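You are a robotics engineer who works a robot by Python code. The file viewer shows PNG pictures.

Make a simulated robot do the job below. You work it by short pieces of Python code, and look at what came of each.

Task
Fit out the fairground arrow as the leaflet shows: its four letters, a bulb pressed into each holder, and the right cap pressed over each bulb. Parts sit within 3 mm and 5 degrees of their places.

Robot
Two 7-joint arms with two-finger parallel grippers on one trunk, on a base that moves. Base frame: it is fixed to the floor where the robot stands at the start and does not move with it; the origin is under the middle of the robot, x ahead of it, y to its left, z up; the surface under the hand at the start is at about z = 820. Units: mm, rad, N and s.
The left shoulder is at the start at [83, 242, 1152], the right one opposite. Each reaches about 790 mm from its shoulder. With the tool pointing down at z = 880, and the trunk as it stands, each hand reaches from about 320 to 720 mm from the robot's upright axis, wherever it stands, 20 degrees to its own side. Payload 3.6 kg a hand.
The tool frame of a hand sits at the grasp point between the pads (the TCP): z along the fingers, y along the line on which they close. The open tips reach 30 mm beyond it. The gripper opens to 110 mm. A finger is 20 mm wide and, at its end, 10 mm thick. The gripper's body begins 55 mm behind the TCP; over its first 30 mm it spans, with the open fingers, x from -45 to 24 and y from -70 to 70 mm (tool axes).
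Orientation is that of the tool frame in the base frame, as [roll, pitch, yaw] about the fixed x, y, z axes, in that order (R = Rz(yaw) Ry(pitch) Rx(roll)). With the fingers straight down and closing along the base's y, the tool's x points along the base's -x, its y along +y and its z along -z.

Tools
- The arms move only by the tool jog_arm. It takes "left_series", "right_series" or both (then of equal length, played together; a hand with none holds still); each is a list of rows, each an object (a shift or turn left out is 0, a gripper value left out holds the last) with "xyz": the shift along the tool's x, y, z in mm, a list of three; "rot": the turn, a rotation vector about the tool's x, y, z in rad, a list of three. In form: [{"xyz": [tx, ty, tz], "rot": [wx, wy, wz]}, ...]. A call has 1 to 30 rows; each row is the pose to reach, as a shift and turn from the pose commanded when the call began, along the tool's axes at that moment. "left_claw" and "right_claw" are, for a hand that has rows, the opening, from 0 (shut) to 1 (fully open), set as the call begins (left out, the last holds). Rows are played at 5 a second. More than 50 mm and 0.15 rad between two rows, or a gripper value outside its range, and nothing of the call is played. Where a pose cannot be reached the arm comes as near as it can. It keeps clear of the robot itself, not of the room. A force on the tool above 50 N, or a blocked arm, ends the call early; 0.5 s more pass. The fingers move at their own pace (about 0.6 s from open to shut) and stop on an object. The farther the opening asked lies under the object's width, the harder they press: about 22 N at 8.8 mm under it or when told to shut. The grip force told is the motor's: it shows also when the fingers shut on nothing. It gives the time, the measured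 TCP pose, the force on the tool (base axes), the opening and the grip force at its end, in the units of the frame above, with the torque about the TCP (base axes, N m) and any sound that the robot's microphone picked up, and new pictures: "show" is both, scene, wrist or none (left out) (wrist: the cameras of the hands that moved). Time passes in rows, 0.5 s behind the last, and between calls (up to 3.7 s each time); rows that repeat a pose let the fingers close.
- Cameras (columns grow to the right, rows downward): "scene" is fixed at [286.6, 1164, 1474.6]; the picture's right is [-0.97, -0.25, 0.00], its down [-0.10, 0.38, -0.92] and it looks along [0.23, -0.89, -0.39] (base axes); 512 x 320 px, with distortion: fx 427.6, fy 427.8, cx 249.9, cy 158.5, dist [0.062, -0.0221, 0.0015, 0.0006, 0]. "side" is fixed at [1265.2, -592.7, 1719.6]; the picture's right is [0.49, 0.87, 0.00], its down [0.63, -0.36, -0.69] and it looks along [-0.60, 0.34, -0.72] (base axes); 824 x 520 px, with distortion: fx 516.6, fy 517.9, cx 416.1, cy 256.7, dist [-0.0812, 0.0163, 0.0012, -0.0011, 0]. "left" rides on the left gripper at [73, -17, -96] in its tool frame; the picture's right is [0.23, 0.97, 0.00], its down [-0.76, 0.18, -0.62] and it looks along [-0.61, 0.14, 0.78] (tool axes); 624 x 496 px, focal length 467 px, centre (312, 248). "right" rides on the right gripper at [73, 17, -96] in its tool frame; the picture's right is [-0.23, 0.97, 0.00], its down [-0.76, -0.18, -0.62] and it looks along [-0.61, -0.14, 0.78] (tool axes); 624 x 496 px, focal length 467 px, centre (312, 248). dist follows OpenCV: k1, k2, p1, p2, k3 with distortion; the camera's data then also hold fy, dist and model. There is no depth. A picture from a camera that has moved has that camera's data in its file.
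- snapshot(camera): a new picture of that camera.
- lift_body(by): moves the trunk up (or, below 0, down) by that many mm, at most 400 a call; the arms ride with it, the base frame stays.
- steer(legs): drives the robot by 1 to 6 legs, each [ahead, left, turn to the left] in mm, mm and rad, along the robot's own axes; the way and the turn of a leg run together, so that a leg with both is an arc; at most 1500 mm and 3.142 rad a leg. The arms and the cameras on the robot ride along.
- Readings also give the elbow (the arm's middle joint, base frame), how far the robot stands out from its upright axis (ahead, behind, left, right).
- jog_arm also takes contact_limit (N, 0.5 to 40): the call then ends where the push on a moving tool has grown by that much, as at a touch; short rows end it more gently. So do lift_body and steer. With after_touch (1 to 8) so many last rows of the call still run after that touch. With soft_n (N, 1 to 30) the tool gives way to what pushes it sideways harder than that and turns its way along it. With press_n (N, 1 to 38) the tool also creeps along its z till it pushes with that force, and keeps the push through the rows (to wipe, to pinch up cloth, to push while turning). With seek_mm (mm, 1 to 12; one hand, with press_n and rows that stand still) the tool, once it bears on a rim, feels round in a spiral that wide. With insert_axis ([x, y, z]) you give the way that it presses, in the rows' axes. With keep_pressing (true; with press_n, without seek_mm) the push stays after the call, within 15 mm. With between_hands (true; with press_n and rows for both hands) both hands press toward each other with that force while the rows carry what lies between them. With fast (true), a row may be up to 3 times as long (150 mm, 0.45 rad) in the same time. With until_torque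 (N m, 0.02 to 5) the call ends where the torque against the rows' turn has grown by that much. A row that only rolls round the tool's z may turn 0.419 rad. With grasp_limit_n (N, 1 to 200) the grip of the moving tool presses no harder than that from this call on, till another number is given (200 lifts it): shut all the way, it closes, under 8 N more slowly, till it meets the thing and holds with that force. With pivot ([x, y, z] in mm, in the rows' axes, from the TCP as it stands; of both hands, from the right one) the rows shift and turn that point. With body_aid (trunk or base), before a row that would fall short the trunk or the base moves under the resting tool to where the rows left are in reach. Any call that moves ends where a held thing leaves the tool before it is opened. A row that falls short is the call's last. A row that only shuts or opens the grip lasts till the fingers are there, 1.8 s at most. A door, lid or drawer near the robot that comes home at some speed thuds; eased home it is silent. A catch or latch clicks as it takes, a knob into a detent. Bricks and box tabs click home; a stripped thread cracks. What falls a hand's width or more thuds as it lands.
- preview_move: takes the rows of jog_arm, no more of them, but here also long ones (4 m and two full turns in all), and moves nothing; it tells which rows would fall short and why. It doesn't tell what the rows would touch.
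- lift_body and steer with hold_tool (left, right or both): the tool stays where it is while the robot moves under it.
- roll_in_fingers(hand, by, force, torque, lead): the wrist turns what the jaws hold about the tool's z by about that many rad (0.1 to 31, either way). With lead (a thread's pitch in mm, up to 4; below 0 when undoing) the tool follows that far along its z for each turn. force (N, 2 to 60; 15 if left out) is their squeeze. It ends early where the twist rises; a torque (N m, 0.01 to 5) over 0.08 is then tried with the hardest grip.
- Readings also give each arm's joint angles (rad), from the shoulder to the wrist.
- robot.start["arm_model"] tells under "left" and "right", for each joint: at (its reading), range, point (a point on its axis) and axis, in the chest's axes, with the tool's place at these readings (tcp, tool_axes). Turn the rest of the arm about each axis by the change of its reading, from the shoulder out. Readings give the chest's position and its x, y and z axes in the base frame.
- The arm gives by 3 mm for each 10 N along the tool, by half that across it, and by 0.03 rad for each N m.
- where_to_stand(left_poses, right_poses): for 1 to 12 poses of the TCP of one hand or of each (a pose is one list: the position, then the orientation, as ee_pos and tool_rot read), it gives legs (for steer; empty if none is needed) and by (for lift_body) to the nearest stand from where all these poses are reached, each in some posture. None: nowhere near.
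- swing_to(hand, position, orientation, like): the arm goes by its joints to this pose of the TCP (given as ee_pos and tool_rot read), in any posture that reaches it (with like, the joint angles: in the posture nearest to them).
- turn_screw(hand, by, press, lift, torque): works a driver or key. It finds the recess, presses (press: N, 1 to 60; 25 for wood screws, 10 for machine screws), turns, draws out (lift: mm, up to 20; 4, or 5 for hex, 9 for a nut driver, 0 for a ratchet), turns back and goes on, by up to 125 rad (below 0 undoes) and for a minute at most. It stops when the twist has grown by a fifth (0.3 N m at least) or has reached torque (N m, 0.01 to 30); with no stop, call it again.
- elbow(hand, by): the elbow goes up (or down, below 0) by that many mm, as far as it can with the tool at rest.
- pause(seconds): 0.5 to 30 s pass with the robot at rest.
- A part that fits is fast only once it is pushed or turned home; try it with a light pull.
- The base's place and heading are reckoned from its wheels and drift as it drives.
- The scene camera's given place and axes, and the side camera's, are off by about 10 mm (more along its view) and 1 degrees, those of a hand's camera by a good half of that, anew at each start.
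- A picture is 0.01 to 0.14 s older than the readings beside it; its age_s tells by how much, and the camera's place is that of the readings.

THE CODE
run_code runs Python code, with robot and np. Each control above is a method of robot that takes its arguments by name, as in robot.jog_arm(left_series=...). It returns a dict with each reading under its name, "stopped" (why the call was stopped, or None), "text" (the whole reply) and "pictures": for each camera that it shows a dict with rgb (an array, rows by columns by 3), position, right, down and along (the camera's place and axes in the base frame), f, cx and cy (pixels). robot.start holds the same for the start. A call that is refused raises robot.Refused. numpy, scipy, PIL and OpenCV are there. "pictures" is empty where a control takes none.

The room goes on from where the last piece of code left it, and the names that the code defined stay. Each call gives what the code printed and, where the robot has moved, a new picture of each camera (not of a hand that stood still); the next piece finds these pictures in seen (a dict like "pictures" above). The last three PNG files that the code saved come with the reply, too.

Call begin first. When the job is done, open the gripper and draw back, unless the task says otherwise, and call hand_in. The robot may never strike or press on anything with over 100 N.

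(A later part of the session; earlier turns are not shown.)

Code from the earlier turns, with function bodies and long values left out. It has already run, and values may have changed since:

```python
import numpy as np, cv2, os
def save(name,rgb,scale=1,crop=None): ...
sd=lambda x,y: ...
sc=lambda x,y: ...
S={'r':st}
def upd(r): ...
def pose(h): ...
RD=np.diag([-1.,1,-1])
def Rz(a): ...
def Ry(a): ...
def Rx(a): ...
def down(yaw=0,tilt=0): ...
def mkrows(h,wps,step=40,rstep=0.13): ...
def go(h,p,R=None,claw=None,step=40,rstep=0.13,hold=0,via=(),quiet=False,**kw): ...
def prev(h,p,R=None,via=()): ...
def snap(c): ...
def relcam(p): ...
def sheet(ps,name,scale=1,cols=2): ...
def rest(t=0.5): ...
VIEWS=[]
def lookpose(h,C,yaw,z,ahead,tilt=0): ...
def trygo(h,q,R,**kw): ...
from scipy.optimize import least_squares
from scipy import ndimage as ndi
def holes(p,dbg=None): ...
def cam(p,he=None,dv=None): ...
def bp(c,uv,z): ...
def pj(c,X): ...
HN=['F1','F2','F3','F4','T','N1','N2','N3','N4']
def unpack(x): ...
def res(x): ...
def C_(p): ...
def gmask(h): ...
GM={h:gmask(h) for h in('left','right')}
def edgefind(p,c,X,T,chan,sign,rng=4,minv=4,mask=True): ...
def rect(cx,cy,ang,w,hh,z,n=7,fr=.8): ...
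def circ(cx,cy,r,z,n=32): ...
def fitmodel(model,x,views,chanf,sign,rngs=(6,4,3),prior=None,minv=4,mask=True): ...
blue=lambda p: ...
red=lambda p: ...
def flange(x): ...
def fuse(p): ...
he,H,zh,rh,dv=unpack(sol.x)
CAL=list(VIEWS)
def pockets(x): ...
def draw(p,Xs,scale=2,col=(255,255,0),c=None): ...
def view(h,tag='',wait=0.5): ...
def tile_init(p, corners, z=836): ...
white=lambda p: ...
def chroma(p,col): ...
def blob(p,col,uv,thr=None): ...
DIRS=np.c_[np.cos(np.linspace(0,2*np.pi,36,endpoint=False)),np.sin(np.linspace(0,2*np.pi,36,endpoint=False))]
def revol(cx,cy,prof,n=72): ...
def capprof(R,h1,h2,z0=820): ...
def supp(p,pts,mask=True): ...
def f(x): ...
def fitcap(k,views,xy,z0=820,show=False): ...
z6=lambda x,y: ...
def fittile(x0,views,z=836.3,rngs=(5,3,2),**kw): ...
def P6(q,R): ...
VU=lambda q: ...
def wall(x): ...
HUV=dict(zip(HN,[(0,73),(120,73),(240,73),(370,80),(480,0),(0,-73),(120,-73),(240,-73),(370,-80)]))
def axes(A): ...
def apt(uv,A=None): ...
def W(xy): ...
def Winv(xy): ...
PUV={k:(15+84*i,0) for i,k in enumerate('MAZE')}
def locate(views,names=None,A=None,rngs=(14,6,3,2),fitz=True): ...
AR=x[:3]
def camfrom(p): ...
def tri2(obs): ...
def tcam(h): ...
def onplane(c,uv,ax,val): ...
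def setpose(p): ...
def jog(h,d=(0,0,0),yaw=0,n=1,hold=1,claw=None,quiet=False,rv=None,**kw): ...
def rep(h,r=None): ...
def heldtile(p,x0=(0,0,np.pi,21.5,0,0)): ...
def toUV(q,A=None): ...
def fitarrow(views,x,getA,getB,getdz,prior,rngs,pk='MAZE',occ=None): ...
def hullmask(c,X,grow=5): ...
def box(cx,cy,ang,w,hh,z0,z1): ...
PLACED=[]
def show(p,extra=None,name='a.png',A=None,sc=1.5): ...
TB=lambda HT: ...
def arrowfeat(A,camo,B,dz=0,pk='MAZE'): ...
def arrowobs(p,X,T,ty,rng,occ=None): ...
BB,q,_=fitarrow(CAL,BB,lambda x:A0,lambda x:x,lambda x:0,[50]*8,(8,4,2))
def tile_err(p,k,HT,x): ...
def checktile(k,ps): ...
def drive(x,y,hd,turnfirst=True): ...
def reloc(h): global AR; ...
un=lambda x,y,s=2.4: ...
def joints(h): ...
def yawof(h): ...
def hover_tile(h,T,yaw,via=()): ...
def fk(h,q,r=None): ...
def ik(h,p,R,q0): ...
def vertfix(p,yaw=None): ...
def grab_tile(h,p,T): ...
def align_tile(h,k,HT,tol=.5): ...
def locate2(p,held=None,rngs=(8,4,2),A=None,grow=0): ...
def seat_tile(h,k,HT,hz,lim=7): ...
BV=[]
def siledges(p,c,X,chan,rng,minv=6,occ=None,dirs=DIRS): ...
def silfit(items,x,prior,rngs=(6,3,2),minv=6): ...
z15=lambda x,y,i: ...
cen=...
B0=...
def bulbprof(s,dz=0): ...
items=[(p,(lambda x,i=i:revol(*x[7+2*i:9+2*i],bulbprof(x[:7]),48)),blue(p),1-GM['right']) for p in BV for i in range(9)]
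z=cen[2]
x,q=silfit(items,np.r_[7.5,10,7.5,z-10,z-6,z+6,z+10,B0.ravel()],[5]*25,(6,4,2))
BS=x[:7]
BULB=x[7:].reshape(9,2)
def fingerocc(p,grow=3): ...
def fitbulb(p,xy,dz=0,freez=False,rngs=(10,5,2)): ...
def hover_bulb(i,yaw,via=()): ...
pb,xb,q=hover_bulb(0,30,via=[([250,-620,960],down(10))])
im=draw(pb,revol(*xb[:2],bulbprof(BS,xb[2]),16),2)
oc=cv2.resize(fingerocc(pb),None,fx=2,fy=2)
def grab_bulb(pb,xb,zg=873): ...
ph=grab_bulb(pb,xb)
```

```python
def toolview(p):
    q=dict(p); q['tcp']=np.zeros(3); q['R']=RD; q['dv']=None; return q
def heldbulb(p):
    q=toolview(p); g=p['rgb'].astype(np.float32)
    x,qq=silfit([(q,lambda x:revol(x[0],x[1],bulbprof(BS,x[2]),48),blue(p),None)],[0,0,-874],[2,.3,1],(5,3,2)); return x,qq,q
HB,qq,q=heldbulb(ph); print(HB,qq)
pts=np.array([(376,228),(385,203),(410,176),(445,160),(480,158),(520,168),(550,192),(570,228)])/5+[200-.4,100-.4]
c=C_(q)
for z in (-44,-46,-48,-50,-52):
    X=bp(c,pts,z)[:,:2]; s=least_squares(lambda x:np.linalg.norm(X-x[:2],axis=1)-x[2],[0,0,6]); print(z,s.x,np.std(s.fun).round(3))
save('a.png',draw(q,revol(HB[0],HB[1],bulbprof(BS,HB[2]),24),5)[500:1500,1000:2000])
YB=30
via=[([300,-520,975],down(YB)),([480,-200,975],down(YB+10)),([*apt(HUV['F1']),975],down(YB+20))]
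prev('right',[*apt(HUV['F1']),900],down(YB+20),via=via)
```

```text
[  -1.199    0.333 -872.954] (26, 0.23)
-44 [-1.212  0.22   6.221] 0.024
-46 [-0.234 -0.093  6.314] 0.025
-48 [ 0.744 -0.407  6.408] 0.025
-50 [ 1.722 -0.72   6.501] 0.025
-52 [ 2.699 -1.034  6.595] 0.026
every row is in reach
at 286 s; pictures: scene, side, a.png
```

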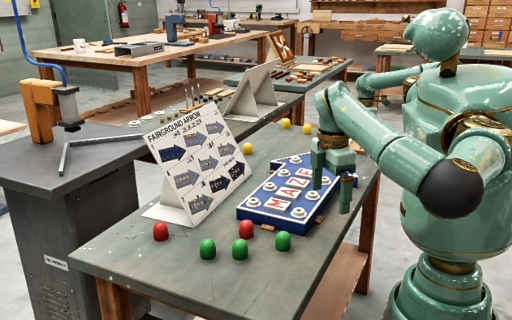

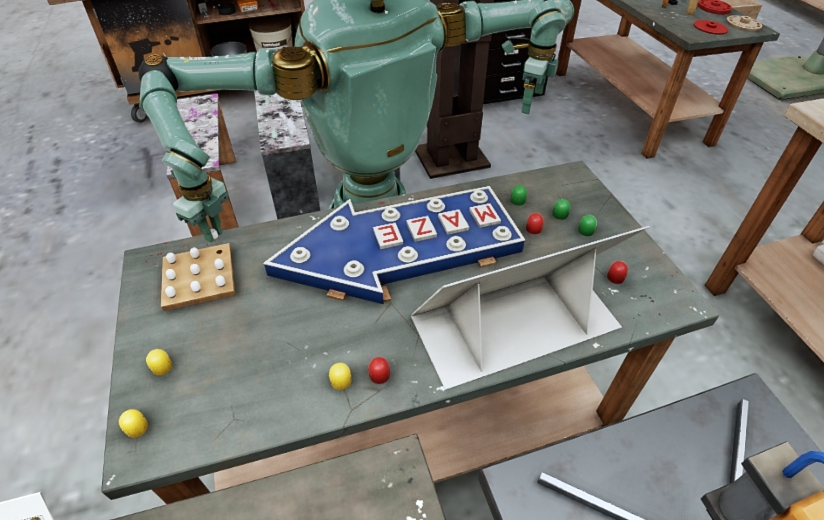

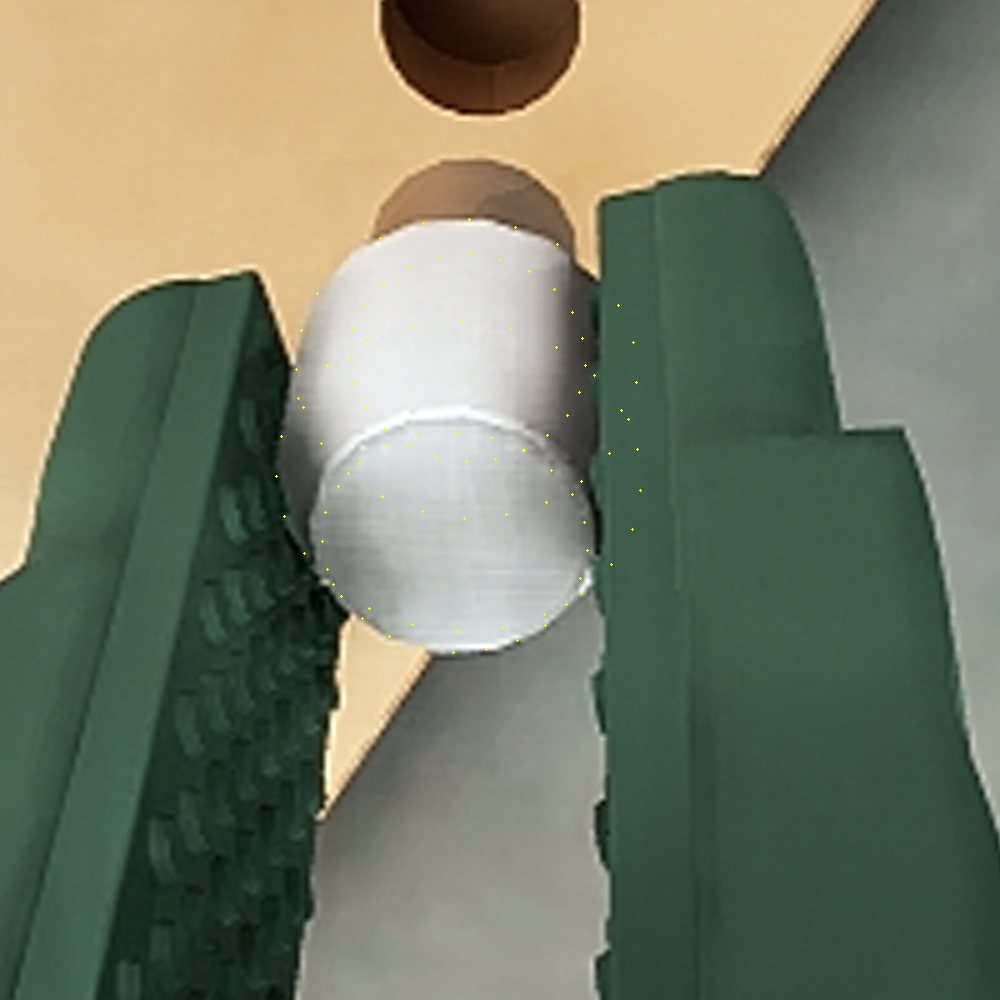

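```python
def heldbulb(p,dz):
    q=toolview(p); occ=fingerocc(p,1)
    x,qq=silfit([(q,lambda x:revol(x[0],0,bulbprof(BS,dz),48),blue(p),occ)],[0],[2],(5,3,2)); return np.array([x[0],0,dz]),qq
HB,qq=heldbulb(ph,-874.5); print(HB,qq)
ZBOSS=872.6
def bulbpts(HB): return revol(HB[0],HB[1],bulbprof(BS,HB[2])+[(6.3,829+HB[2])],16)
def hole_err(p,k,tip,x):
    c=p['tcp']+p['R']@RD.T@np.array(tip); return apt(HUV[k],x[:3])-c[:2], c[2]-(ZBOSS+x[3])
def align_hole(h,k,tip,pts,hgt=3,tol=.45,N=7):
    for i in range(N):
        p=view(h); x,q=locate2(p,pts,grow=2); d,hz=hole_err(p,k,tip,x); tl=np.linalg.norm(p['R'][:2,2]); print('  ',q,'err',d.round(2),'height',round(hz,2),'tilt',tl.round(4),'A',(x[:3]-AR).round(2),x[3].round(2))
        if (np.linalg.norm(d)<tol and hz<hgt+1.7) or i==N-1: break
        far=hz>hgt+1.7; g=1 if far else .65
        jog(h,[*(d*g),(hgt-hz) if far else 0],rv=vertfix(p) if far else None,n=3 if hz>hgt+7 else 1,hold=2,quiet=True)
    return p,x,hz,np.linalg.norm(d)
go('right',[*apt(HUV['F1']),940],down(YB+20),via=via,quiet=True)
tip=[HB[0],0,829+HB[2]]
p,x,hz,e=align_hole('right','F1',tip,bulbpts(HB)); _=show(p,A=x,sc=2); joints('right')
```

```text
[  -0.462    0.    -874.5  ] (19, 0.58)
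   (45, 0.19) err [ 1.3  -0.57] height 20.26 tilt 0.0014 A [ 1.58 -0.4   0.  ] -0.46
   (29, 0.08) err [0.61 0.2 ] height 3.98 tilt 0.0014 A [-0.01 -0.22 -0.  ] -1.58
   (32, 0.17) err [-0.28 -0.04] height 4.29 tilt 0.002 A [ 1.07 -0.91  0.01] -0.73
right q [1.524, -0.024, -1.257, 0.925, 1.897, -2.073, 0.853] elbow [407.1, -193.3, 1089.4] chest [60.1, -31.7, 1154.6]
at 294 s; pictures: scene, right, side, a.png
```

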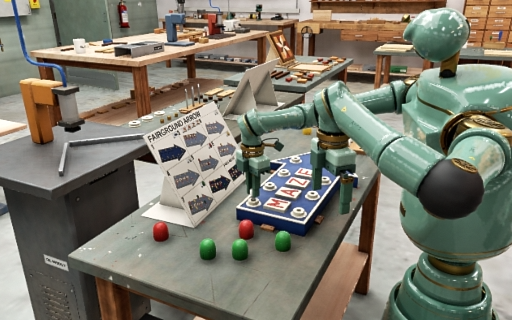

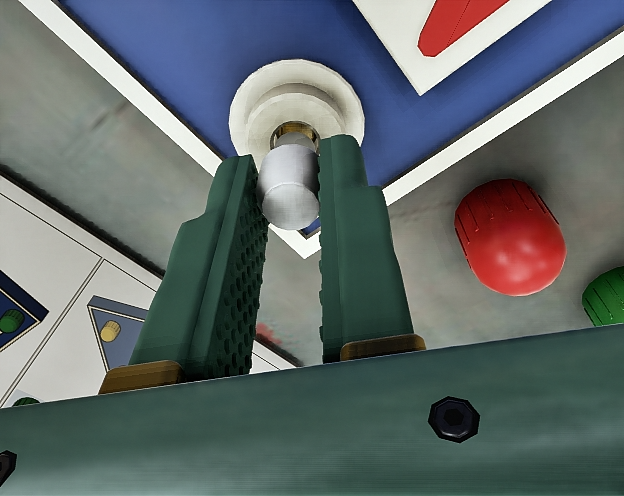

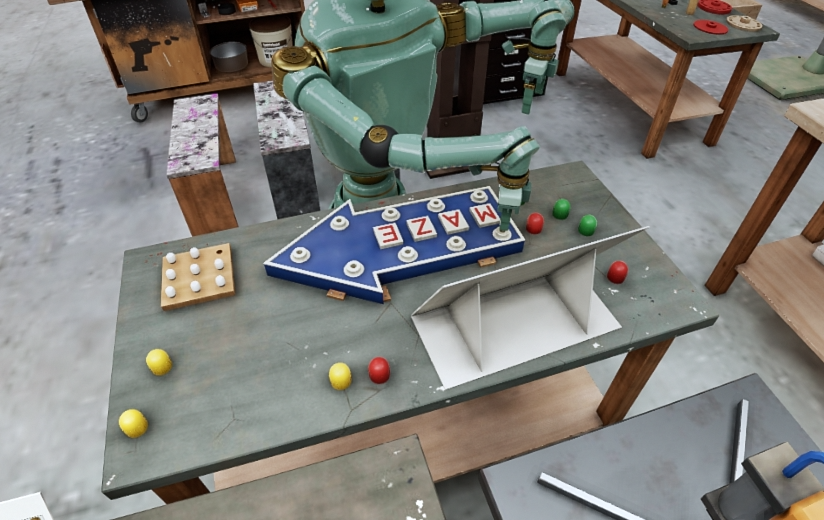

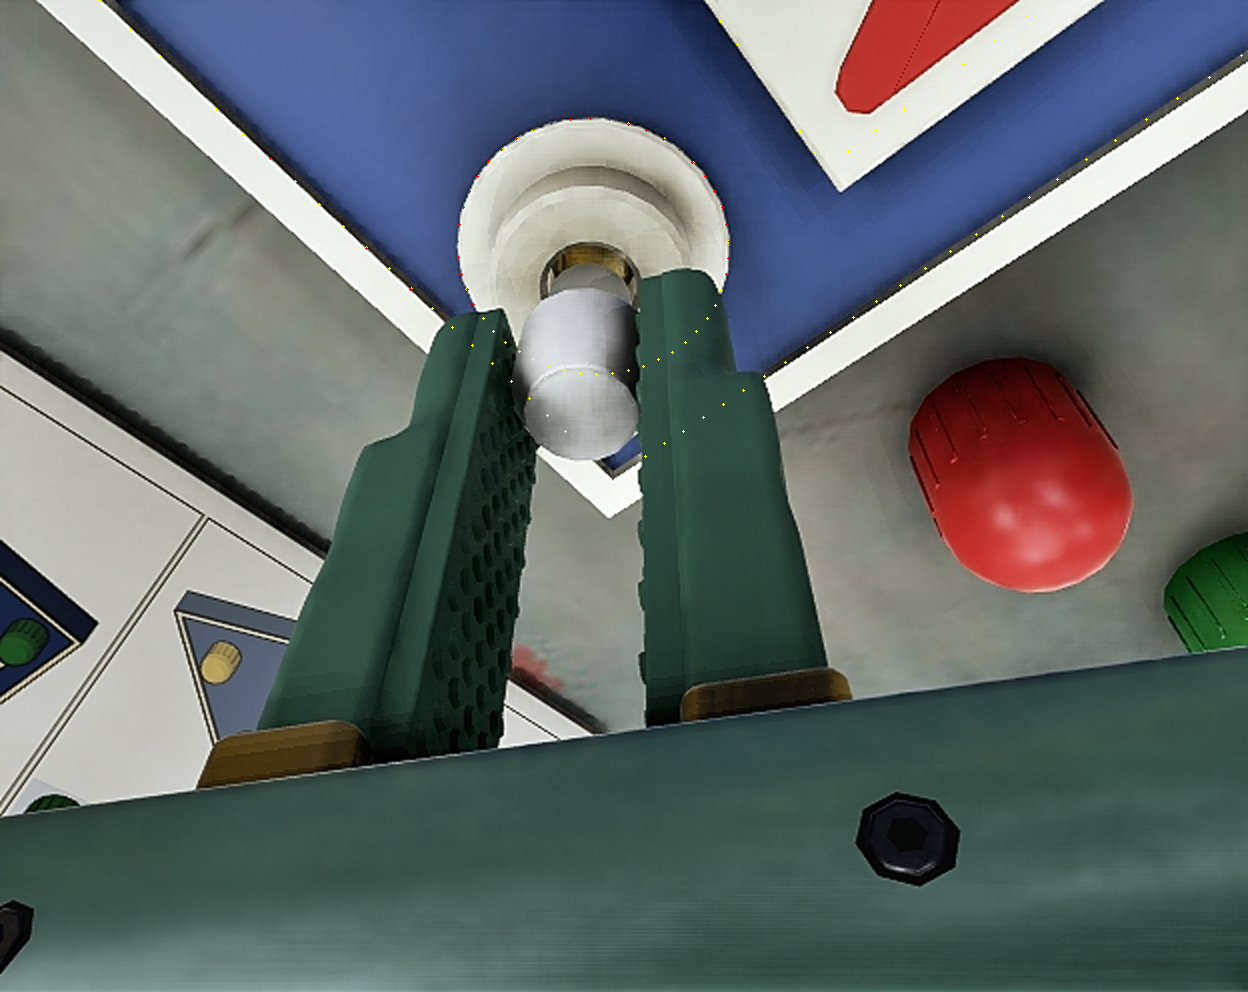

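```python
def locate2(p,held=None,rngs=(8,4,2),A=None,grow=0):
    c=C_(p); occ=np.zeros((496,624),np.uint8); A=AR if A is None else A
    if held is not None: occ|=hullmask(c,p['tcp']+held@(p['R']@RD.T).T,grow)
    obst=[box(*apt(PUV[k],A),A[2],58,70,860,870.5) for k in PLACED]+[revol(*apt(HUV[k],A),[(10.5,872),(10.5,897)],12) for k in BULBED]+[revol(*apt(HUV[k],A),capprof(21,29,48,862),16) for k in CAPPED]
    for bx in obst:
        if (((bx-c[0])@c[1][:,2])>20).all(): occ|=hullmask(c,bx,2)
    x,q,ob=fitarrow([p],[*A,0],lambda x:x[:3],lambda x:BB,lambda x:x[3],[3,3,.001,.2],rngs,[k for k in 'MAZE' if k not in PLACED],occ)
    p['edges']=ob[0][2] if ob else None
    return x,q
BULBED=[];CAPPED=[]
x,q=locate2(p,bulbpts(HB),grow=2); d,hz=hole_err(p,'F1',tip,x); print(x,d,hz)
jog('right',[0,0,-hz-14],n=18,hold=0,contact_limit=4)
p=view('right'); rep('right'); x,q=locate2(p,bulbpts(HB),grow=2); print(hole_err(p,'F1',tip,x),p['tcp'],heldbulb(p,HB[2])); save('a.png',p['rgb'],4,(190,50,410,270))
```

```text
[510.336  53.601  -0.221  -0.579] [-0.316 -0.069] 4.140947833299606
r pos [581.8  38.6 910.3] yaw 50.2 z [ 0.001 -0.002] F [-2.9, -1.3, 2.7] T [0.03, 0.01, 0.01] w 18.2 gf 21.8 STOP stopped in row 14 (right hand): the force on the tool changed by as much as was asked; the commanded pose now lies on the row's line, as far along as 
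   > heard: snap
r pos [581.9  38.6 910.3] yaw 50.2 z [ 0.    -0.004] F [-4.12, -1.03, 1.92] T [-0.01, 0.04, -0.01] w 18.2 gf 22.7 
(array([0.031, 0.011]), np.float64(-6.632183437478943)) [582.43   38.825 909.972] (array([  -0.426,    0.   , -874.5  ]), (19, 0.4))
at 298 s; pictures: scene, right, side, a.png
```

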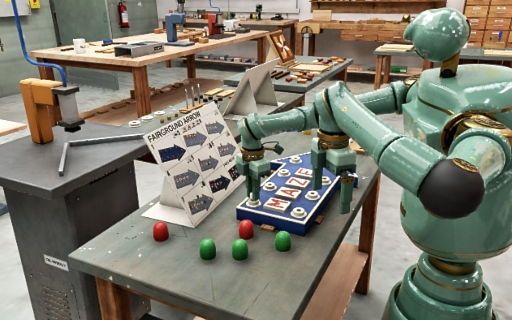

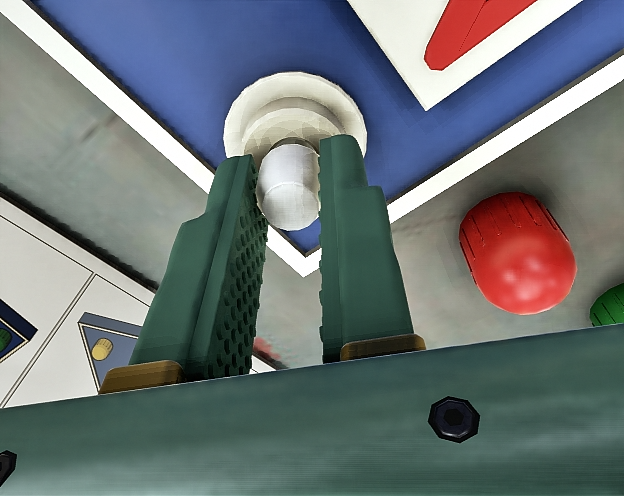

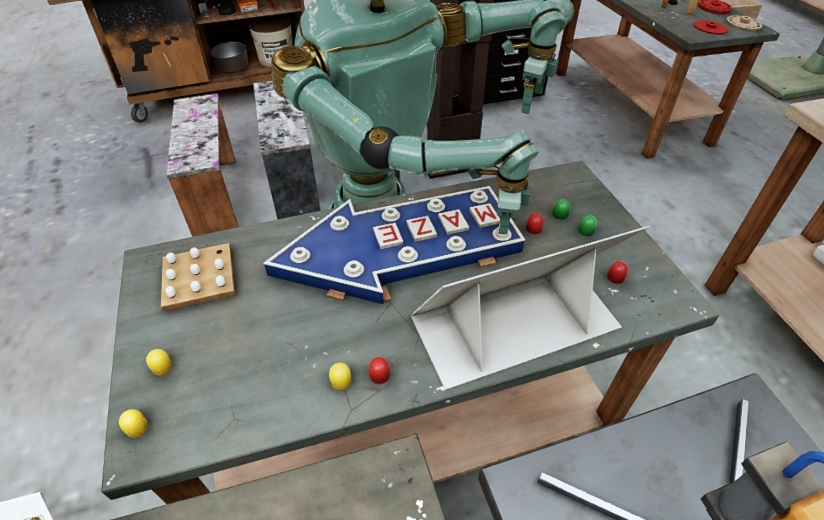

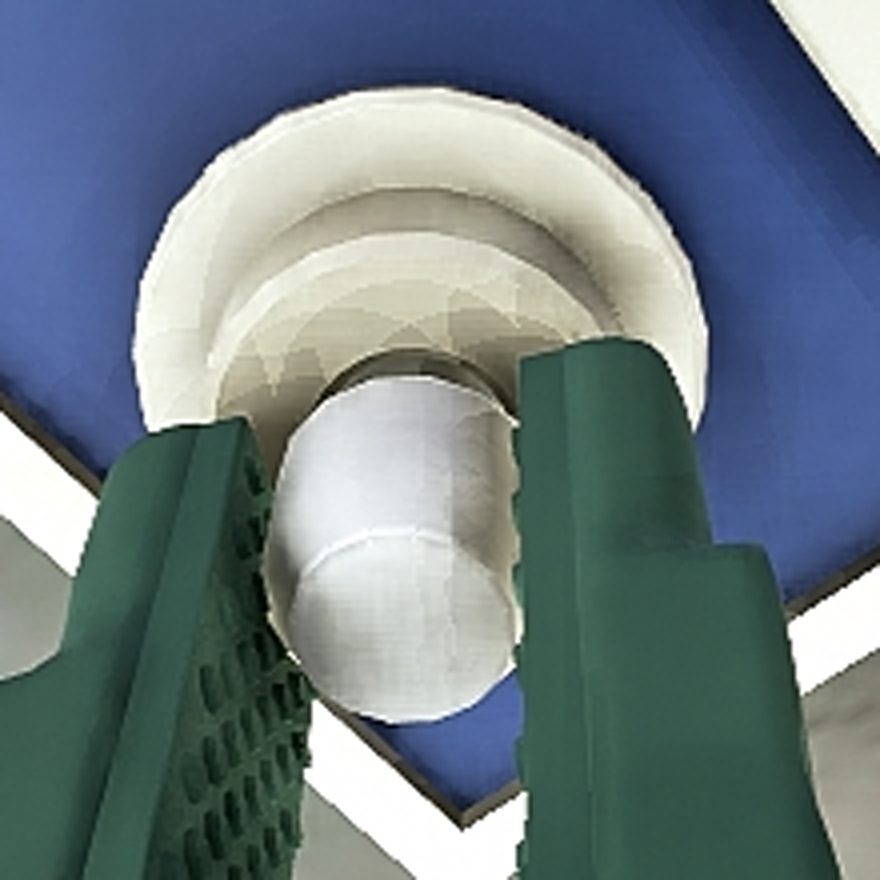

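```python
jog('right',[-.5,0,0],hold=1)
jog('right',[0,0,-6],n=12,hold=0,contact_limit=11)
p=view('right'); rep('right'); x,q=locate2(p,bulbpts(HB),grow=2); print(hole_err(p,'F1',tip,x),p['tcp'],heldbulb(p,HB[2]))
jog('right',[0,0,1.5],n=3,hold=3)
p=view('right'); rep('right'); x,q=locate2(p,bulbpts(HB),grow=2); print(hole_err(p,'F1',tip,x),p['tcp'],heldbulb(p,HB[2]))
```

```text
r pos [581.9  38.6 910.3] yaw 50.2 z [ 0.    -0.004] F [-4.6, -1.2, 1.9] T [-0.01, 0.07, 0.03] w 18.2 gf 22.3 
r pos [581.8  38.6 910.3] yaw 50.2 z [ 0.001 -0.002] F [-1.3, -2.2, 1.7] T [-0.02, -0.01, 0.01] w 18.2 gf 22.3 STOP stopped in row 11 (right hand): the force on the tool changed by as much as was asked; the commanded pose now lies on the row's line, as far along as 
r pos [581.8  38.6 910.3] yaw 50.2 z [ 0.001 -0.002] F [-2.08, -0.9, 1.19] T [0.0, 0.04, -0.01] w 18.2 gf 22.1 
(array([0.071, 0.026]), np.float64(-6.579460004374141)) [582.336  38.832 909.96 ] (array([  -0.427,    0.   , -874.5  ]), (19, 0.45))
r pos [581.9  38.7 910.3] yaw 50.1 z [-0.001 -0.004] F [-4.48, -3.8, -0.86] T [-0.05, 0.06, -0.07] w 18.2 gf 21.9 
r pos [581.9  38.7 910.3] yaw 50.1 z [ 0.    -0.005] F [-3.41, -3.23, -0.36] T [-0.07, 0.02, -0.01] w 18.2 gf 22.0 
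(array([0.027, 0.046]), np.float64(-6.670626047992641)) [582.34   38.945 910.242] (array([  -0.424,    0.   , -874.5  ]), (19, 0.49))
at 303 s; pictures: scene, side
```

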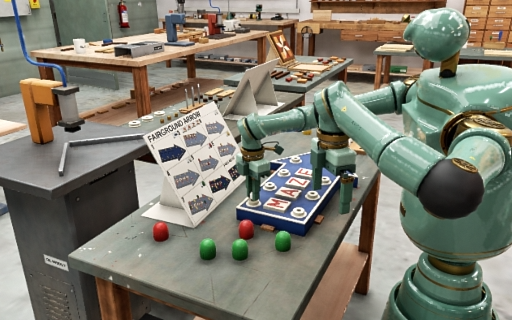

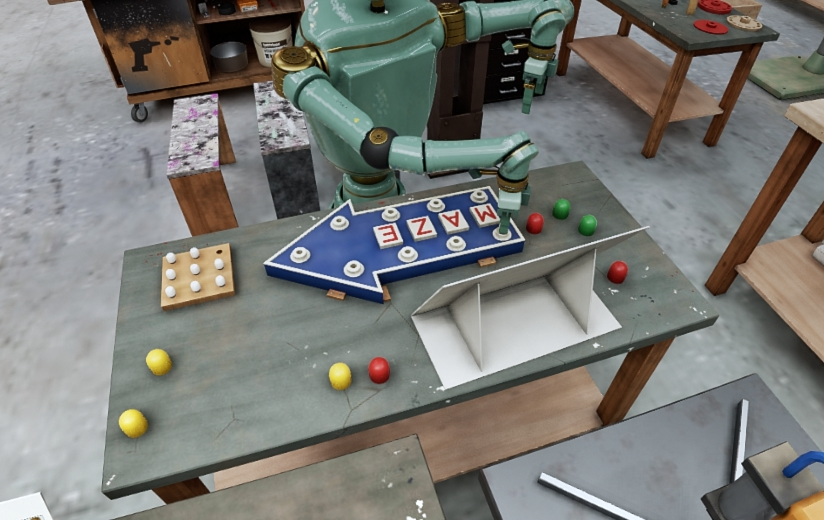

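```python
jog('right',[0,0,2],n=5,hold=2,contact_limit=3)
p=view('right'); rep('right'); x,q=locate2(p,bulbpts(HB),grow=2); print(hole_err(p,'F1',tip,x),p['tcp'])
jog('right',[0,0,-7],n=10,hold=0,contact_limit=12)
jog('right',[0,0,0.3],claw=0.3,hold=3)
jog('right',[0,0,40],n=3)
BULBED.append('F1')
def checkbulb(k,p):
    x,q=locate2(p); g=p['rgb'].astype(np.float32)
    xy=apt(HUV[k],x[:3]); 
    return x,q,xy
p=view('right'); x,q,xy=checkbulb('F1',p); print(x,q)
im=draw(p,revol(*xy,bulbprof(BS,35.7+x[3]),24),5); u=pj(C_(p),[*xy,885])[0].astype(int)*5; save('a.png',im[max(0,u[1]-450):u[1]+450,u[0]-450:u[0]+450])
```

```text
r pos [581.9  38.6 910.3] yaw 50.2 z [ 0.002 -0.002] F [-2.9, -1.2, -1.4] T [-0.03, -0.01, 0.0] w 18.2 gf 22.4 STOP stopped in row 5 (right hand): the force on the tool changed by as much as was asked; the commanded pose now lies on the row's line, as far along as t
r pos [581.9  38.6 910.3] yaw 50.1 z [-0.001 -0.003] F [-2.21, -0.57, -2.07] T [-0.08, 0.0, 0.04] w 18.2 gf 21.8 
(array([0.026, 0.083]), np.float64(-6.633907065313224)) [582.351  38.819 910.202]
r pos [581.9  38.6 910.3] yaw 50.1 z [-0.001 -0.003] F [-1.9, -0.6, 0.7] T [-0.09, 0.02, -0.02] w 18.2 gf 22.6 STOP stopped in row 10 (right hand): the force on the tool changed by as much as was asked; the commanded pose now lies on the row's line, as far along as 
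r pos [581.9  38.1 910.2] yaw 50.1 z [-0.001 -0.003] F [0.22, -0.18, 0.03] T [0.0, 0.0, -0.02] w 32.9 gf 0.1 
r pos [581.7  38.8 949.9] yaw 50.2 z [-0.    -0.003] F [0.8, -0.5, 0.6] T [-0.01, -0.01, 0.01] w 32.9 gf 0.1 
[509.986  53.962  -0.223  -0.332] (71, 0.13)
at 311 s; pictures: scene, right, side, a.png
```

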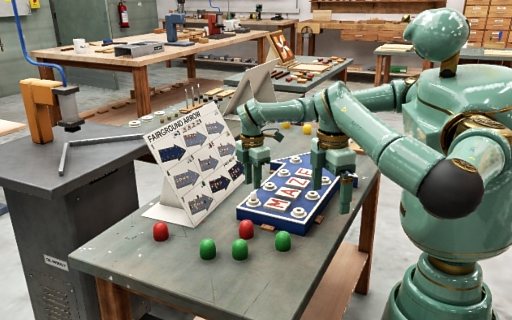

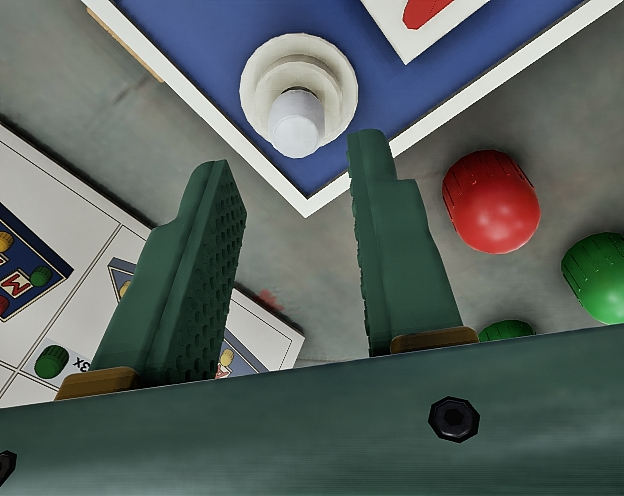

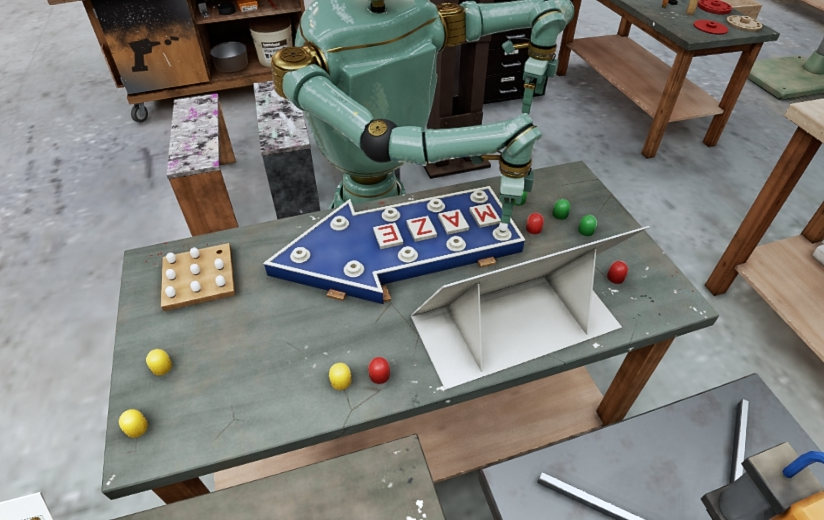

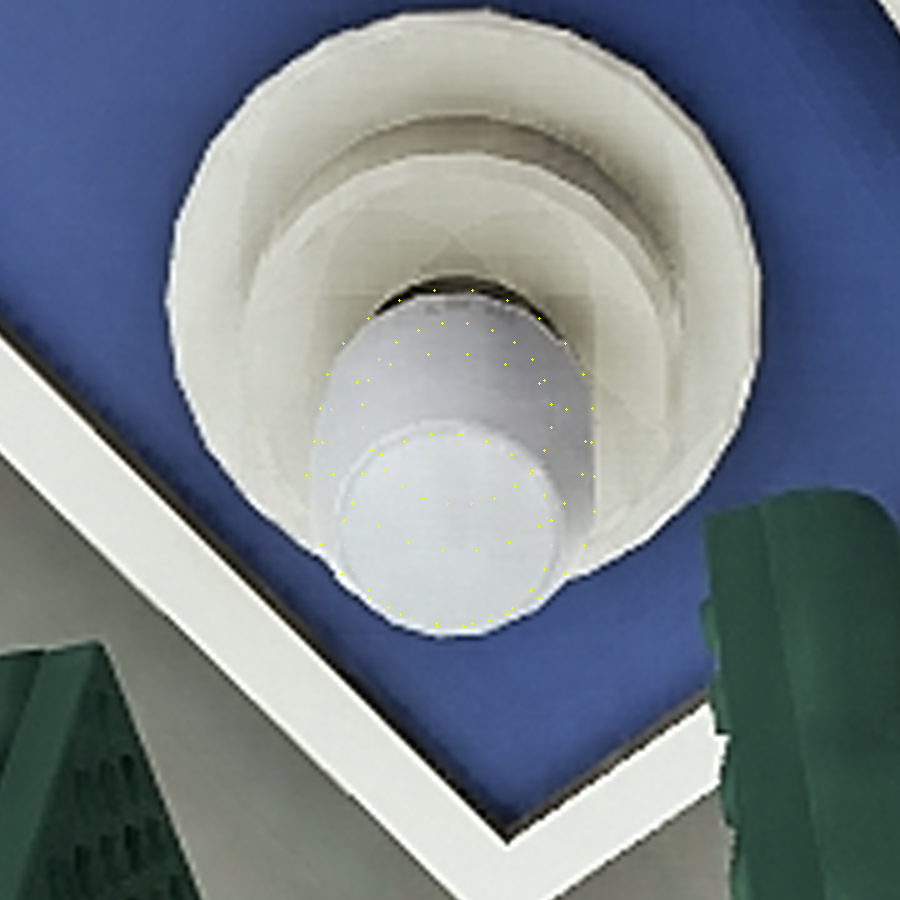

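```python
yel=lambda p:(p['rgb'][...,0].astype(np.float32)-p['rgb'][...,2])
# brass disc: only its edge on the side away from the camera is in sight
rows=[]
for p in CAL:
    c=C_(p)
    for k,hxy in zip(HN,H):
        d=hxy-c[0][:2]; el=np.degrees(np.arctan2(c[0][2]-868,np.linalg.norm(d))); uv=pj(c,[*hxy,868])[0]
        if el<52 or not(25<uv[0]<600 and 25<uv[1]<470) or not GM[p['hand']][int(uv[1]),int(uv[0])]: continue
        n=d/np.linalg.norm(d); s=np.arange(-8,14,.2); v=ndi.map_coordinates(cv2.GaussianBlur(yel(p),(0,0),.5),pj(c,np.c_[hxy+s[:,None]*n,np.full(len(s),ZBOSS)]).T[::-1],order=1)
        if v.max()<50: continue
        m=v.argmax(); j=m+np.argmax(v[m:]<(v.max()+20)/2); rows.append((1/np.tan(np.radians(el)),s[j]))
rows=np.array(rows); print('depth, radius',np.polyfit(rows[:,0],rows[:,1],1),len(rows))
def heard(r): return [l for l in r['text'].split('\n') if 'heard' in l]
def put_bulb(k,HB,yaw,via):
    h='right'; tip=[HB[0],0,829+HB[2]]
    go(h,[*apt(HUV[k]),938],down(yaw),via=list(via)+[([*apt(HUV[k]),975],down(yaw))],quiet=True)
    p,x,hz,e=align_hole(h,k,tip,bulbpts(HB))
    if e>.7: print('not aligned'); return False
    r=jog(h,[0,0,-hz-12],n=16,hold=0,contact_limit=9); snapd=heard(r)
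    p=view(h); x,q=locate2(p,bulbpts(HB),grow=2); d,hz=hole_err(p,k,tip,x); print('  in',d.round(2),hz.round(2),'bulb z by tcp',(p['tcp'][2]+tip[2]).round(1),heldbulb(p,HB[2])[0])
    if hz>-5.5: return False
    r=jog(h,[0,0,-6],n=10,hold=0,contact_limit=12); snapd+=heard(r)
    jog(h,[0,0,3.5],n=7,hold=2,contact_limit=4)
    p=view(h); x,q=locate2(p,bulbpts(HB),grow=2); d2,hz2=hole_err(p,k,tip,x); print('  pulled',hz2.round(2),S['r'][h+'_mean force'],snapd)
    if hz2-hz>.6: return False
    jog(h,[0,0,-7],n=10,hold=0,contact_limit=10,quiet=True)
    jog(h,[0,0,0.3],claw=0.3,hold=3,quiet=True); jog(h,[0,0,40],n=2,quiet=True); BULBED.append(k)
    p=view(h); x,q=locate2(p); xy=apt(HUV[k],x[:3])
    im=draw(p,revol(*xy,bulbprof(BS,36.5+x[3]),24),3); u=pj(C_(p),[*xy,885])[0].astype(int)*3; CHK[k]=im[max(0,u[1]-240):max(0,u[1]-240)+480,u[0]-240:u[0]+240]; save('a.png',CHK[k])
    jog(h,[0,0,28],n=1,hold=0,quiet=True)
    return True
CHK={}
def do_bulb(i,k,yawp=30,yawh=45):
    p0,_=pose('right')
    pb,xb,q=hover_bulb(i,yawp,via=[([p0[0],p0[1],980],None),([BULB[i][0]+30,BULB[i][1]+70,980],down(yawp))])
    if q[0]<25 or np.linalg.norm(xb[:2]-BULB[i])>3: print('bulb fit doubtful'); return False
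    ph=grab_bulb(pb,xb)
    if ph is None: return False
    HB,qq=heldbulb(ph,-GZ[0]); print('  held',HB,qq,'w',ph['w']); S['HB']=HB
    if not(16<ph['w']<20.5): return False
    return put_bulb(k,HB,yawh,[([BULB[i][0]+20,BULB[i][1]+40,975],down(yawp))])
GZ=[0]
def grab_bulb(pb,xb,zg=873.5):
    h='right'
    jog(h,np.r_[xb[:2],zg]-pb['tcp'],rv=vertfix(pb),n=4,hold=2,contact_limit=4,quiet=True)
    if S['r']['stopped']: return None
    for k in range(3):
        p=view(h); x,q=fitbulb(p,xb[:2],freez=False); d=np.r_[x[:2],zg]-p['tcp']; print('  at bulb',d.round(2),q)
        if np.linalg.norm(d[:2])<.9 or k==2: break
        jog(h,d*[.7,.7,0],hold=2,quiet=True)
    jog(h,claw=0,hold=6,grasp_limit_n=20,quiet=True); GZ[0]=(p['tcp'][2]+pose(h)[0][2])/2
    jog(h,(0,0,14),n=5,hold=0,contact_limit=8,quiet=True)
    if S['r']['stopped']: return None
    jog(h,(0,0,30),n=2,quiet=True)
    return view(h)
print(do_bulb(1,'F2'))
```

```text
depth, radius [-6.598  4.735] 30
bulb 1 [ 257.516 -629.041    0.132] (36, 0.18) prior [ 257.523 -628.854] tcp [ 256.772 -631.09   903.502]
  at bulb [-1.92 -1.55 -0.31] (36, 0.18)
  at bulb [-0.49 -0.01 -0.23] (36, 0.22)
  held [  -0.567    0.    -873.664] (18, 0.55) w 17.8
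   (84, 0.2) err [1.47 1.64] height 20.34 tilt 0.0061 A [ 0.73 -0.17 -0.  ] -0.58
   (70, 0.17) err [-0.31  0.12] height 4.69 tilt 0.0041 A [ 0.42 -0.62  0.  ] -0.64
r pos [554.7 -77.6 909.8] yaw 45.1 z [ 0.003 -0.003] F [-0.9, -3.7, 1.5] T [0.06, 0.02, 0.05] w 17.8 gf 21.4 STOP stopped in row 15 (right hand): the force on the tool changed by as much as was asked; the commanded pose now lies on the row's line, as far along as 
   > heard: snap
  in [0.29 0.24] -6.2 bulb z by tcp 865.6 [  -0.533    0.    -873.664]
r pos [554.6 -77.5 909.7] yaw 45.0 z [ 0.006 -0.006] F [-1.7, -7.1, 13.2] T [-0.08, 0.06, 0.04] w 17.8 gf 22.2 
r pos [554.7 -77.7 909.7] yaw 45.0 z [ 0.002 -0.002] F [-1.7, -1.6, 2.3] T [0.0, 0.02, 0.02] w 17.8 gf 22.1 STOP stopped in row 8 (right hand): the force on the tool changed by as much as was asked; the commanded pose now lies on the row's line, as far along as t
  pulled -6.3 [-1.71, -1.47, 0.97] ['heard: snap']
r pos [554.8 -77.7 909.7] yaw 45.0 z [ 0.001 -0.001] F [-2.2, -1.7, 1.2] T [0.08, 0.03, 0.02] w 17.8 gf 22.3 STOP stopped in row 9 (right hand): the force on the tool changed by as much as was asked; the commanded pose now lies on the row's line, as far along as t
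True
at 345 s; pictures: scene, right, side, a.png
```

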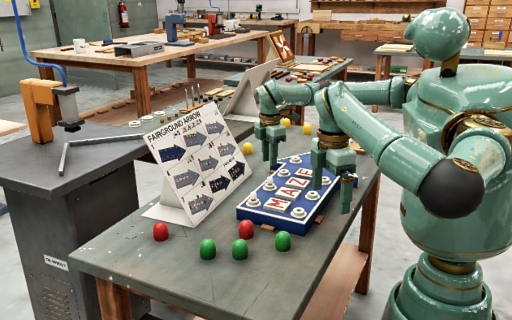

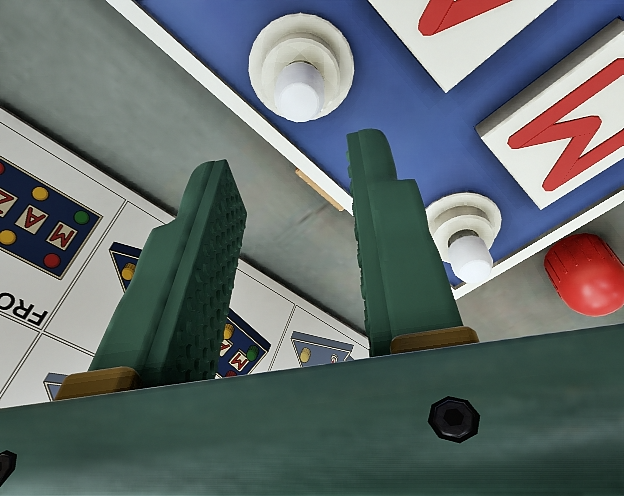

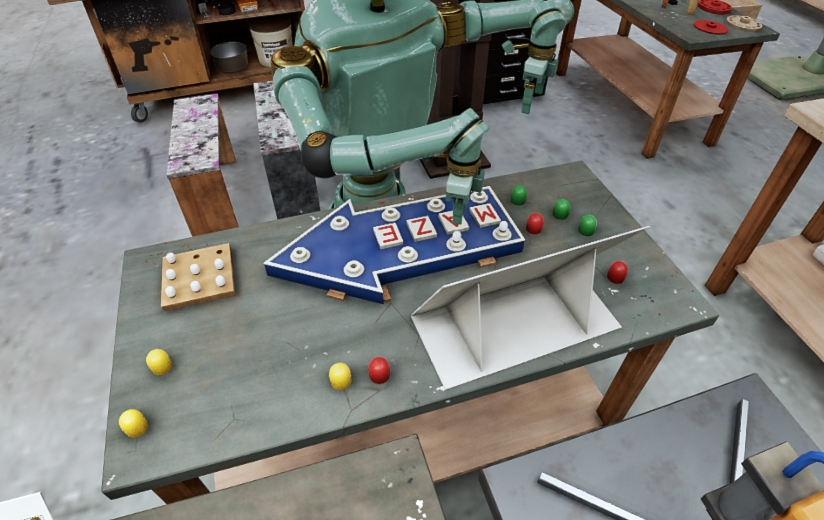

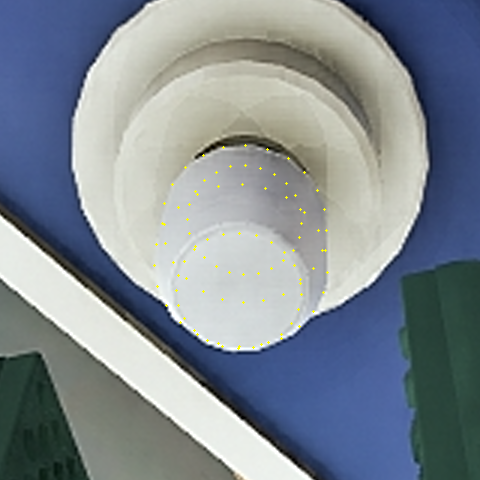

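```python
def fz(h): r=S['r']; return r.get(h+'_mean force',r[h+'_wrist_force'])[2]
def put_bulb(k,HB,yaw,via,move=True):
    h='right'; tip=[HB[0],0,829+HB[2]]
    if move: go(h,[*apt(HUV[k]),938],down(yaw),via=list(via)+[([*apt(HUV[k]),975],down(yaw))],quiet=True)
    p,x,hz,e=align_hole(h,k,tip,bulbpts(HB))
    if e>.7: print('not aligned'); return False
    r=jog(h,[0,0,-hz-15],n=20,hold=0,contact_limit=12); snapd=heard(r)
    p=view(h); x,q=locate2(p,bulbpts(HB),grow=2); d,hz=hole_err(p,k,tip,x); print('  in',d.round(2),hz.round(2),'bulb z by tcp',(p['tcp'][2]+tip[2]).round(1),heldbulb(p,HB[2])[0],'Fz',fz(h))
    if hz>-5.5 or not snapd: return False
    if fz(h)>3: jog(h,[0,0,.3*fz(h)],n=2,hold=2,quiet=True)
    jog(h,[0,0,4],n=8,hold=0,contact_limit=4.5)
    p=view(h); x,q=locate2(p,bulbpts(HB),grow=2); d2,hz2=hole_err(p,k,tip,x); print('  pulled',hz2.round(2),S['r'][h+'_mean force'])
    if hz2-hz>.6: return False
    jog(h,[0,0,-4],n=5,hold=0,contact_limit=7,quiet=True)
    jog(h,[0,0,0.3],claw=0.3,hold=3,quiet=True); jog(h,[0,0,40],n=2,quiet=True); BULBED.append(k)
    p=view(h); x,q=locate2(p); xy=apt(HUV[k],x[:3])
    im=draw(p,revol(*xy,bulbprof(BS,36.5+x[3]),24),3); u=pj(C_(p),[*xy,885])[0].astype(int)*3; CHK[k]=im[max(0,u[1]-240):max(0,u[1]-240)+480,u[0]-240:u[0]+240]
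    jog(h,[0,0,28],n=1,hold=0,quiet=True)
    return True
ok=do_bulb(2,'F3',30,40); print(ok)
if ok: ok=do_bulb(3,'F4',30,30); print(ok)
sheet([CHK[k] for k in CHK],'a.png',1,3); joints('right')
```

```text
bulb 2 [ 245.364 -682.085   -0.017] (36, 0.2) prior [ 245.372 -682.506] tcp [ 246.735 -682.201  908.299]
  at bulb [ 1.45 -0.47  1.25] (35, 0.2)
  at bulb [ 0.21 -0.63  2.81] (34, 0.18)
  held [  -0.779    0.    -870.697] (16, 0.32) w 17.8
   (85, 0.17) err [ 3.31 -0.34] height 24.09 tilt 0.0043 A [0.96 0.24 0.  ] -0.45
   (69, 0.18) err [-0.14 -0.62] height 3.68 tilt 0.0042 A [ 0.69  0.18 -0.  ] -0.0
   (73, 0.13) err [-0.93  0.3 ] height 4.04 tilt 0.0047 A [ 0.12 -0.19  0.  ] -0.56
   (73, 0.17) err [-0.44  0.46] height 4.52 tilt 0.0047 A [ 0.18 -0.17 -0.  ] -0.58
   (74, 0.16) err [-0.41  0.43] height 4.49 tilt 0.0048 A [ 0.08 -0.4  -0.  ] -0.46
   (70, 0.13) err [ 0.37 -0.4 ] height 4.03 tilt 0.0038 A [0.73 0.09 0.  ] -1.22
   (71, 0.15) err [-0.4  0.5] height 4.44 tilt 0.0043 A [0.9  0.74 0.  ] -0.56
r pos [ 528.5 -196.4  908.5] yaw 40.4 z [-0.002  0.003] F [-2.4, 1.0, 1.5] T [-0.01, 0.0, 0.01] w 17.8 gf 21.9 STOP stopped in row 17 (right hand): the force on the tool changed by as much as was asked; the commanded pose now lies on the row's line, as far along as 
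   > heard: snap
  in [0.82 0.67] -5.06 bulb z by tcp 867.4 [  -0.574    0.    -870.697] Fz 1.14
False
right q [1.405, 0.78, -1.279, 1.763, 2.026, -2.035, 1.049] elbow [365.0, -436.4, 1080.3] chest [58.2, -32.3, 1157.8]
at 375 s; pictures: scene, right, side, a.png
```

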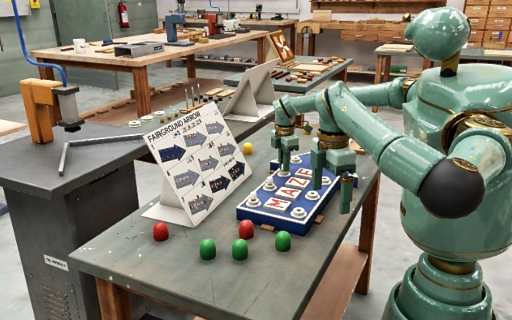

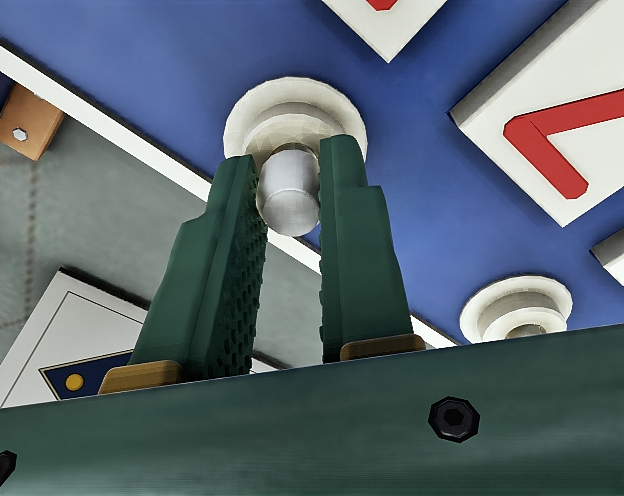

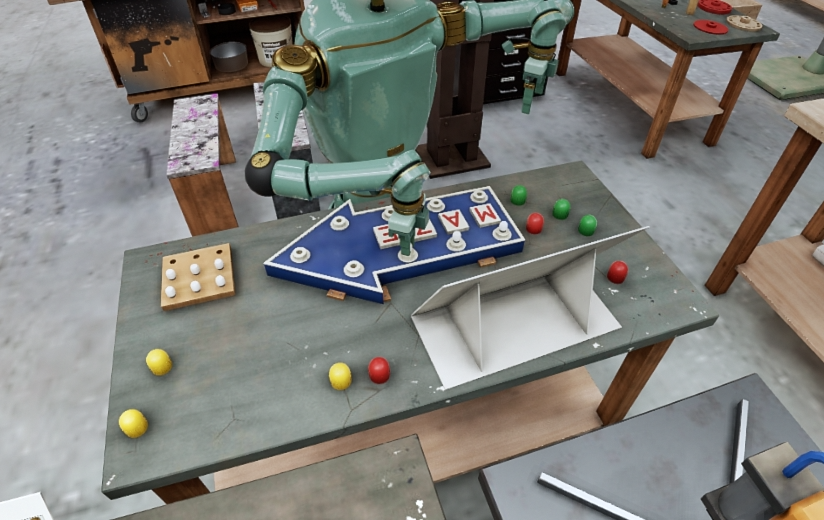

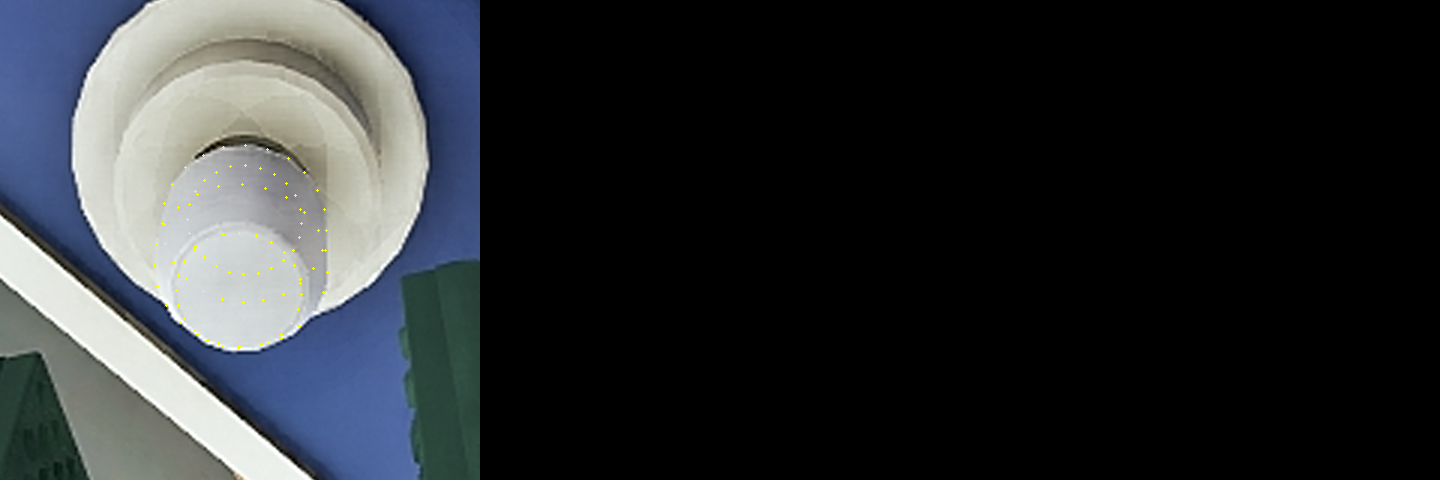

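```python
def finish_bulb(k,HB):
    h='right'; tip=[HB[0],0,829+HB[2]]
    p=VIEWS[-1]; x,q=locate2(p,bulbpts(HB),grow=2); d,hz=hole_err(p,k,tip,x)
    if fz(h)>3: jog(h,[0,0,.3*fz(h)],n=2,hold=2,quiet=True)
    jog(h,[0,0,4],n=8,hold=0,contact_limit=4.5)
    p=view(h); x,q=locate2(p,bulbpts(HB),grow=2); d2,hz2=hole_err(p,k,tip,x); print('  pulled: rise',(hz2-hz).round(2),S['r'][h+'_mean force'])
    if hz2-hz>.6: return False
    jog(h,[0,0,-4],n=5,hold=0,contact_limit=7,quiet=True)
    jog(h,[0,0,0.3],claw=0.3,hold=3,quiet=True); jog(h,[0,0,40],n=2,quiet=True); BULBED.append(k)
    p=view(h); print('  seated',k,seatedbulb(p,k))
    jog(h,[0,0,28],n=1,hold=0,quiet=True)
    return True
def seatedbulb(p,k):
    x,q=locate2(p); xy=apt(HUV[k],x[:3]); im=p['rgb'].astype(np.float32)
    # only the part of the outline that stands against the blue board
    occ=hullmask(C_(p),circ(*xy,23.2,862+x[3])[0],1)|fingerocc(p)
    t,qq=silfit([(p,lambda y:revol(*xy,bulbprof(BS,y[0]+x[3]),48),im[...,0],occ)],[36.5],[5],(5,3))
    im=draw(p,revol(*xy,bulbprof(BS,36.5+x[3]),24),3); u=pj(C_(p),[*xy,885])[0].astype(int)*3; CHK[k]=im[max(0,u[1]-240):max(0,u[1]-240)+480,u[0]-240:u[0]+240]
    return 'top',round(BS[6]+t[0],2),qq
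print(finish_bulb('F3',S['HB']))
for p in VIEWS[::-1]:
    for k in('F1','F2'):
        if p['hand']=='right' and abs(p['w']-33)<1 and np.linalg.norm(p['tcp'][:2]-apt(HUV[k]))<5: print(k,seatedbulb(p,k))
sheet([CHK[k] for k in CHK],'a.png',1,3)
```

```text
r pos [ 528.4 -196.3  908.5] yaw 40.4 z [-0.001  0.001] F [-2.2, -0.6, 1.9] T [-0.08, -0.02, 0.02] w 17.8 gf 22.0 STOP stopped in row 5 (right hand): the force on the tool changed by as much as was asked; the commanded pose now lies on the row's line, as far along as t
  pulled: rise -0.02 [-3.11, -0.63, 1.4]
  seated F3 ('top', np.float64(899.01), (10, 0.12))
True
F2 ('top', np.float64(898.93), (10, 0.14))
F1 ('top', np.float64(898.71), (8, 0.1))
at 383 s; pictures: scene, right, side, a.png
```

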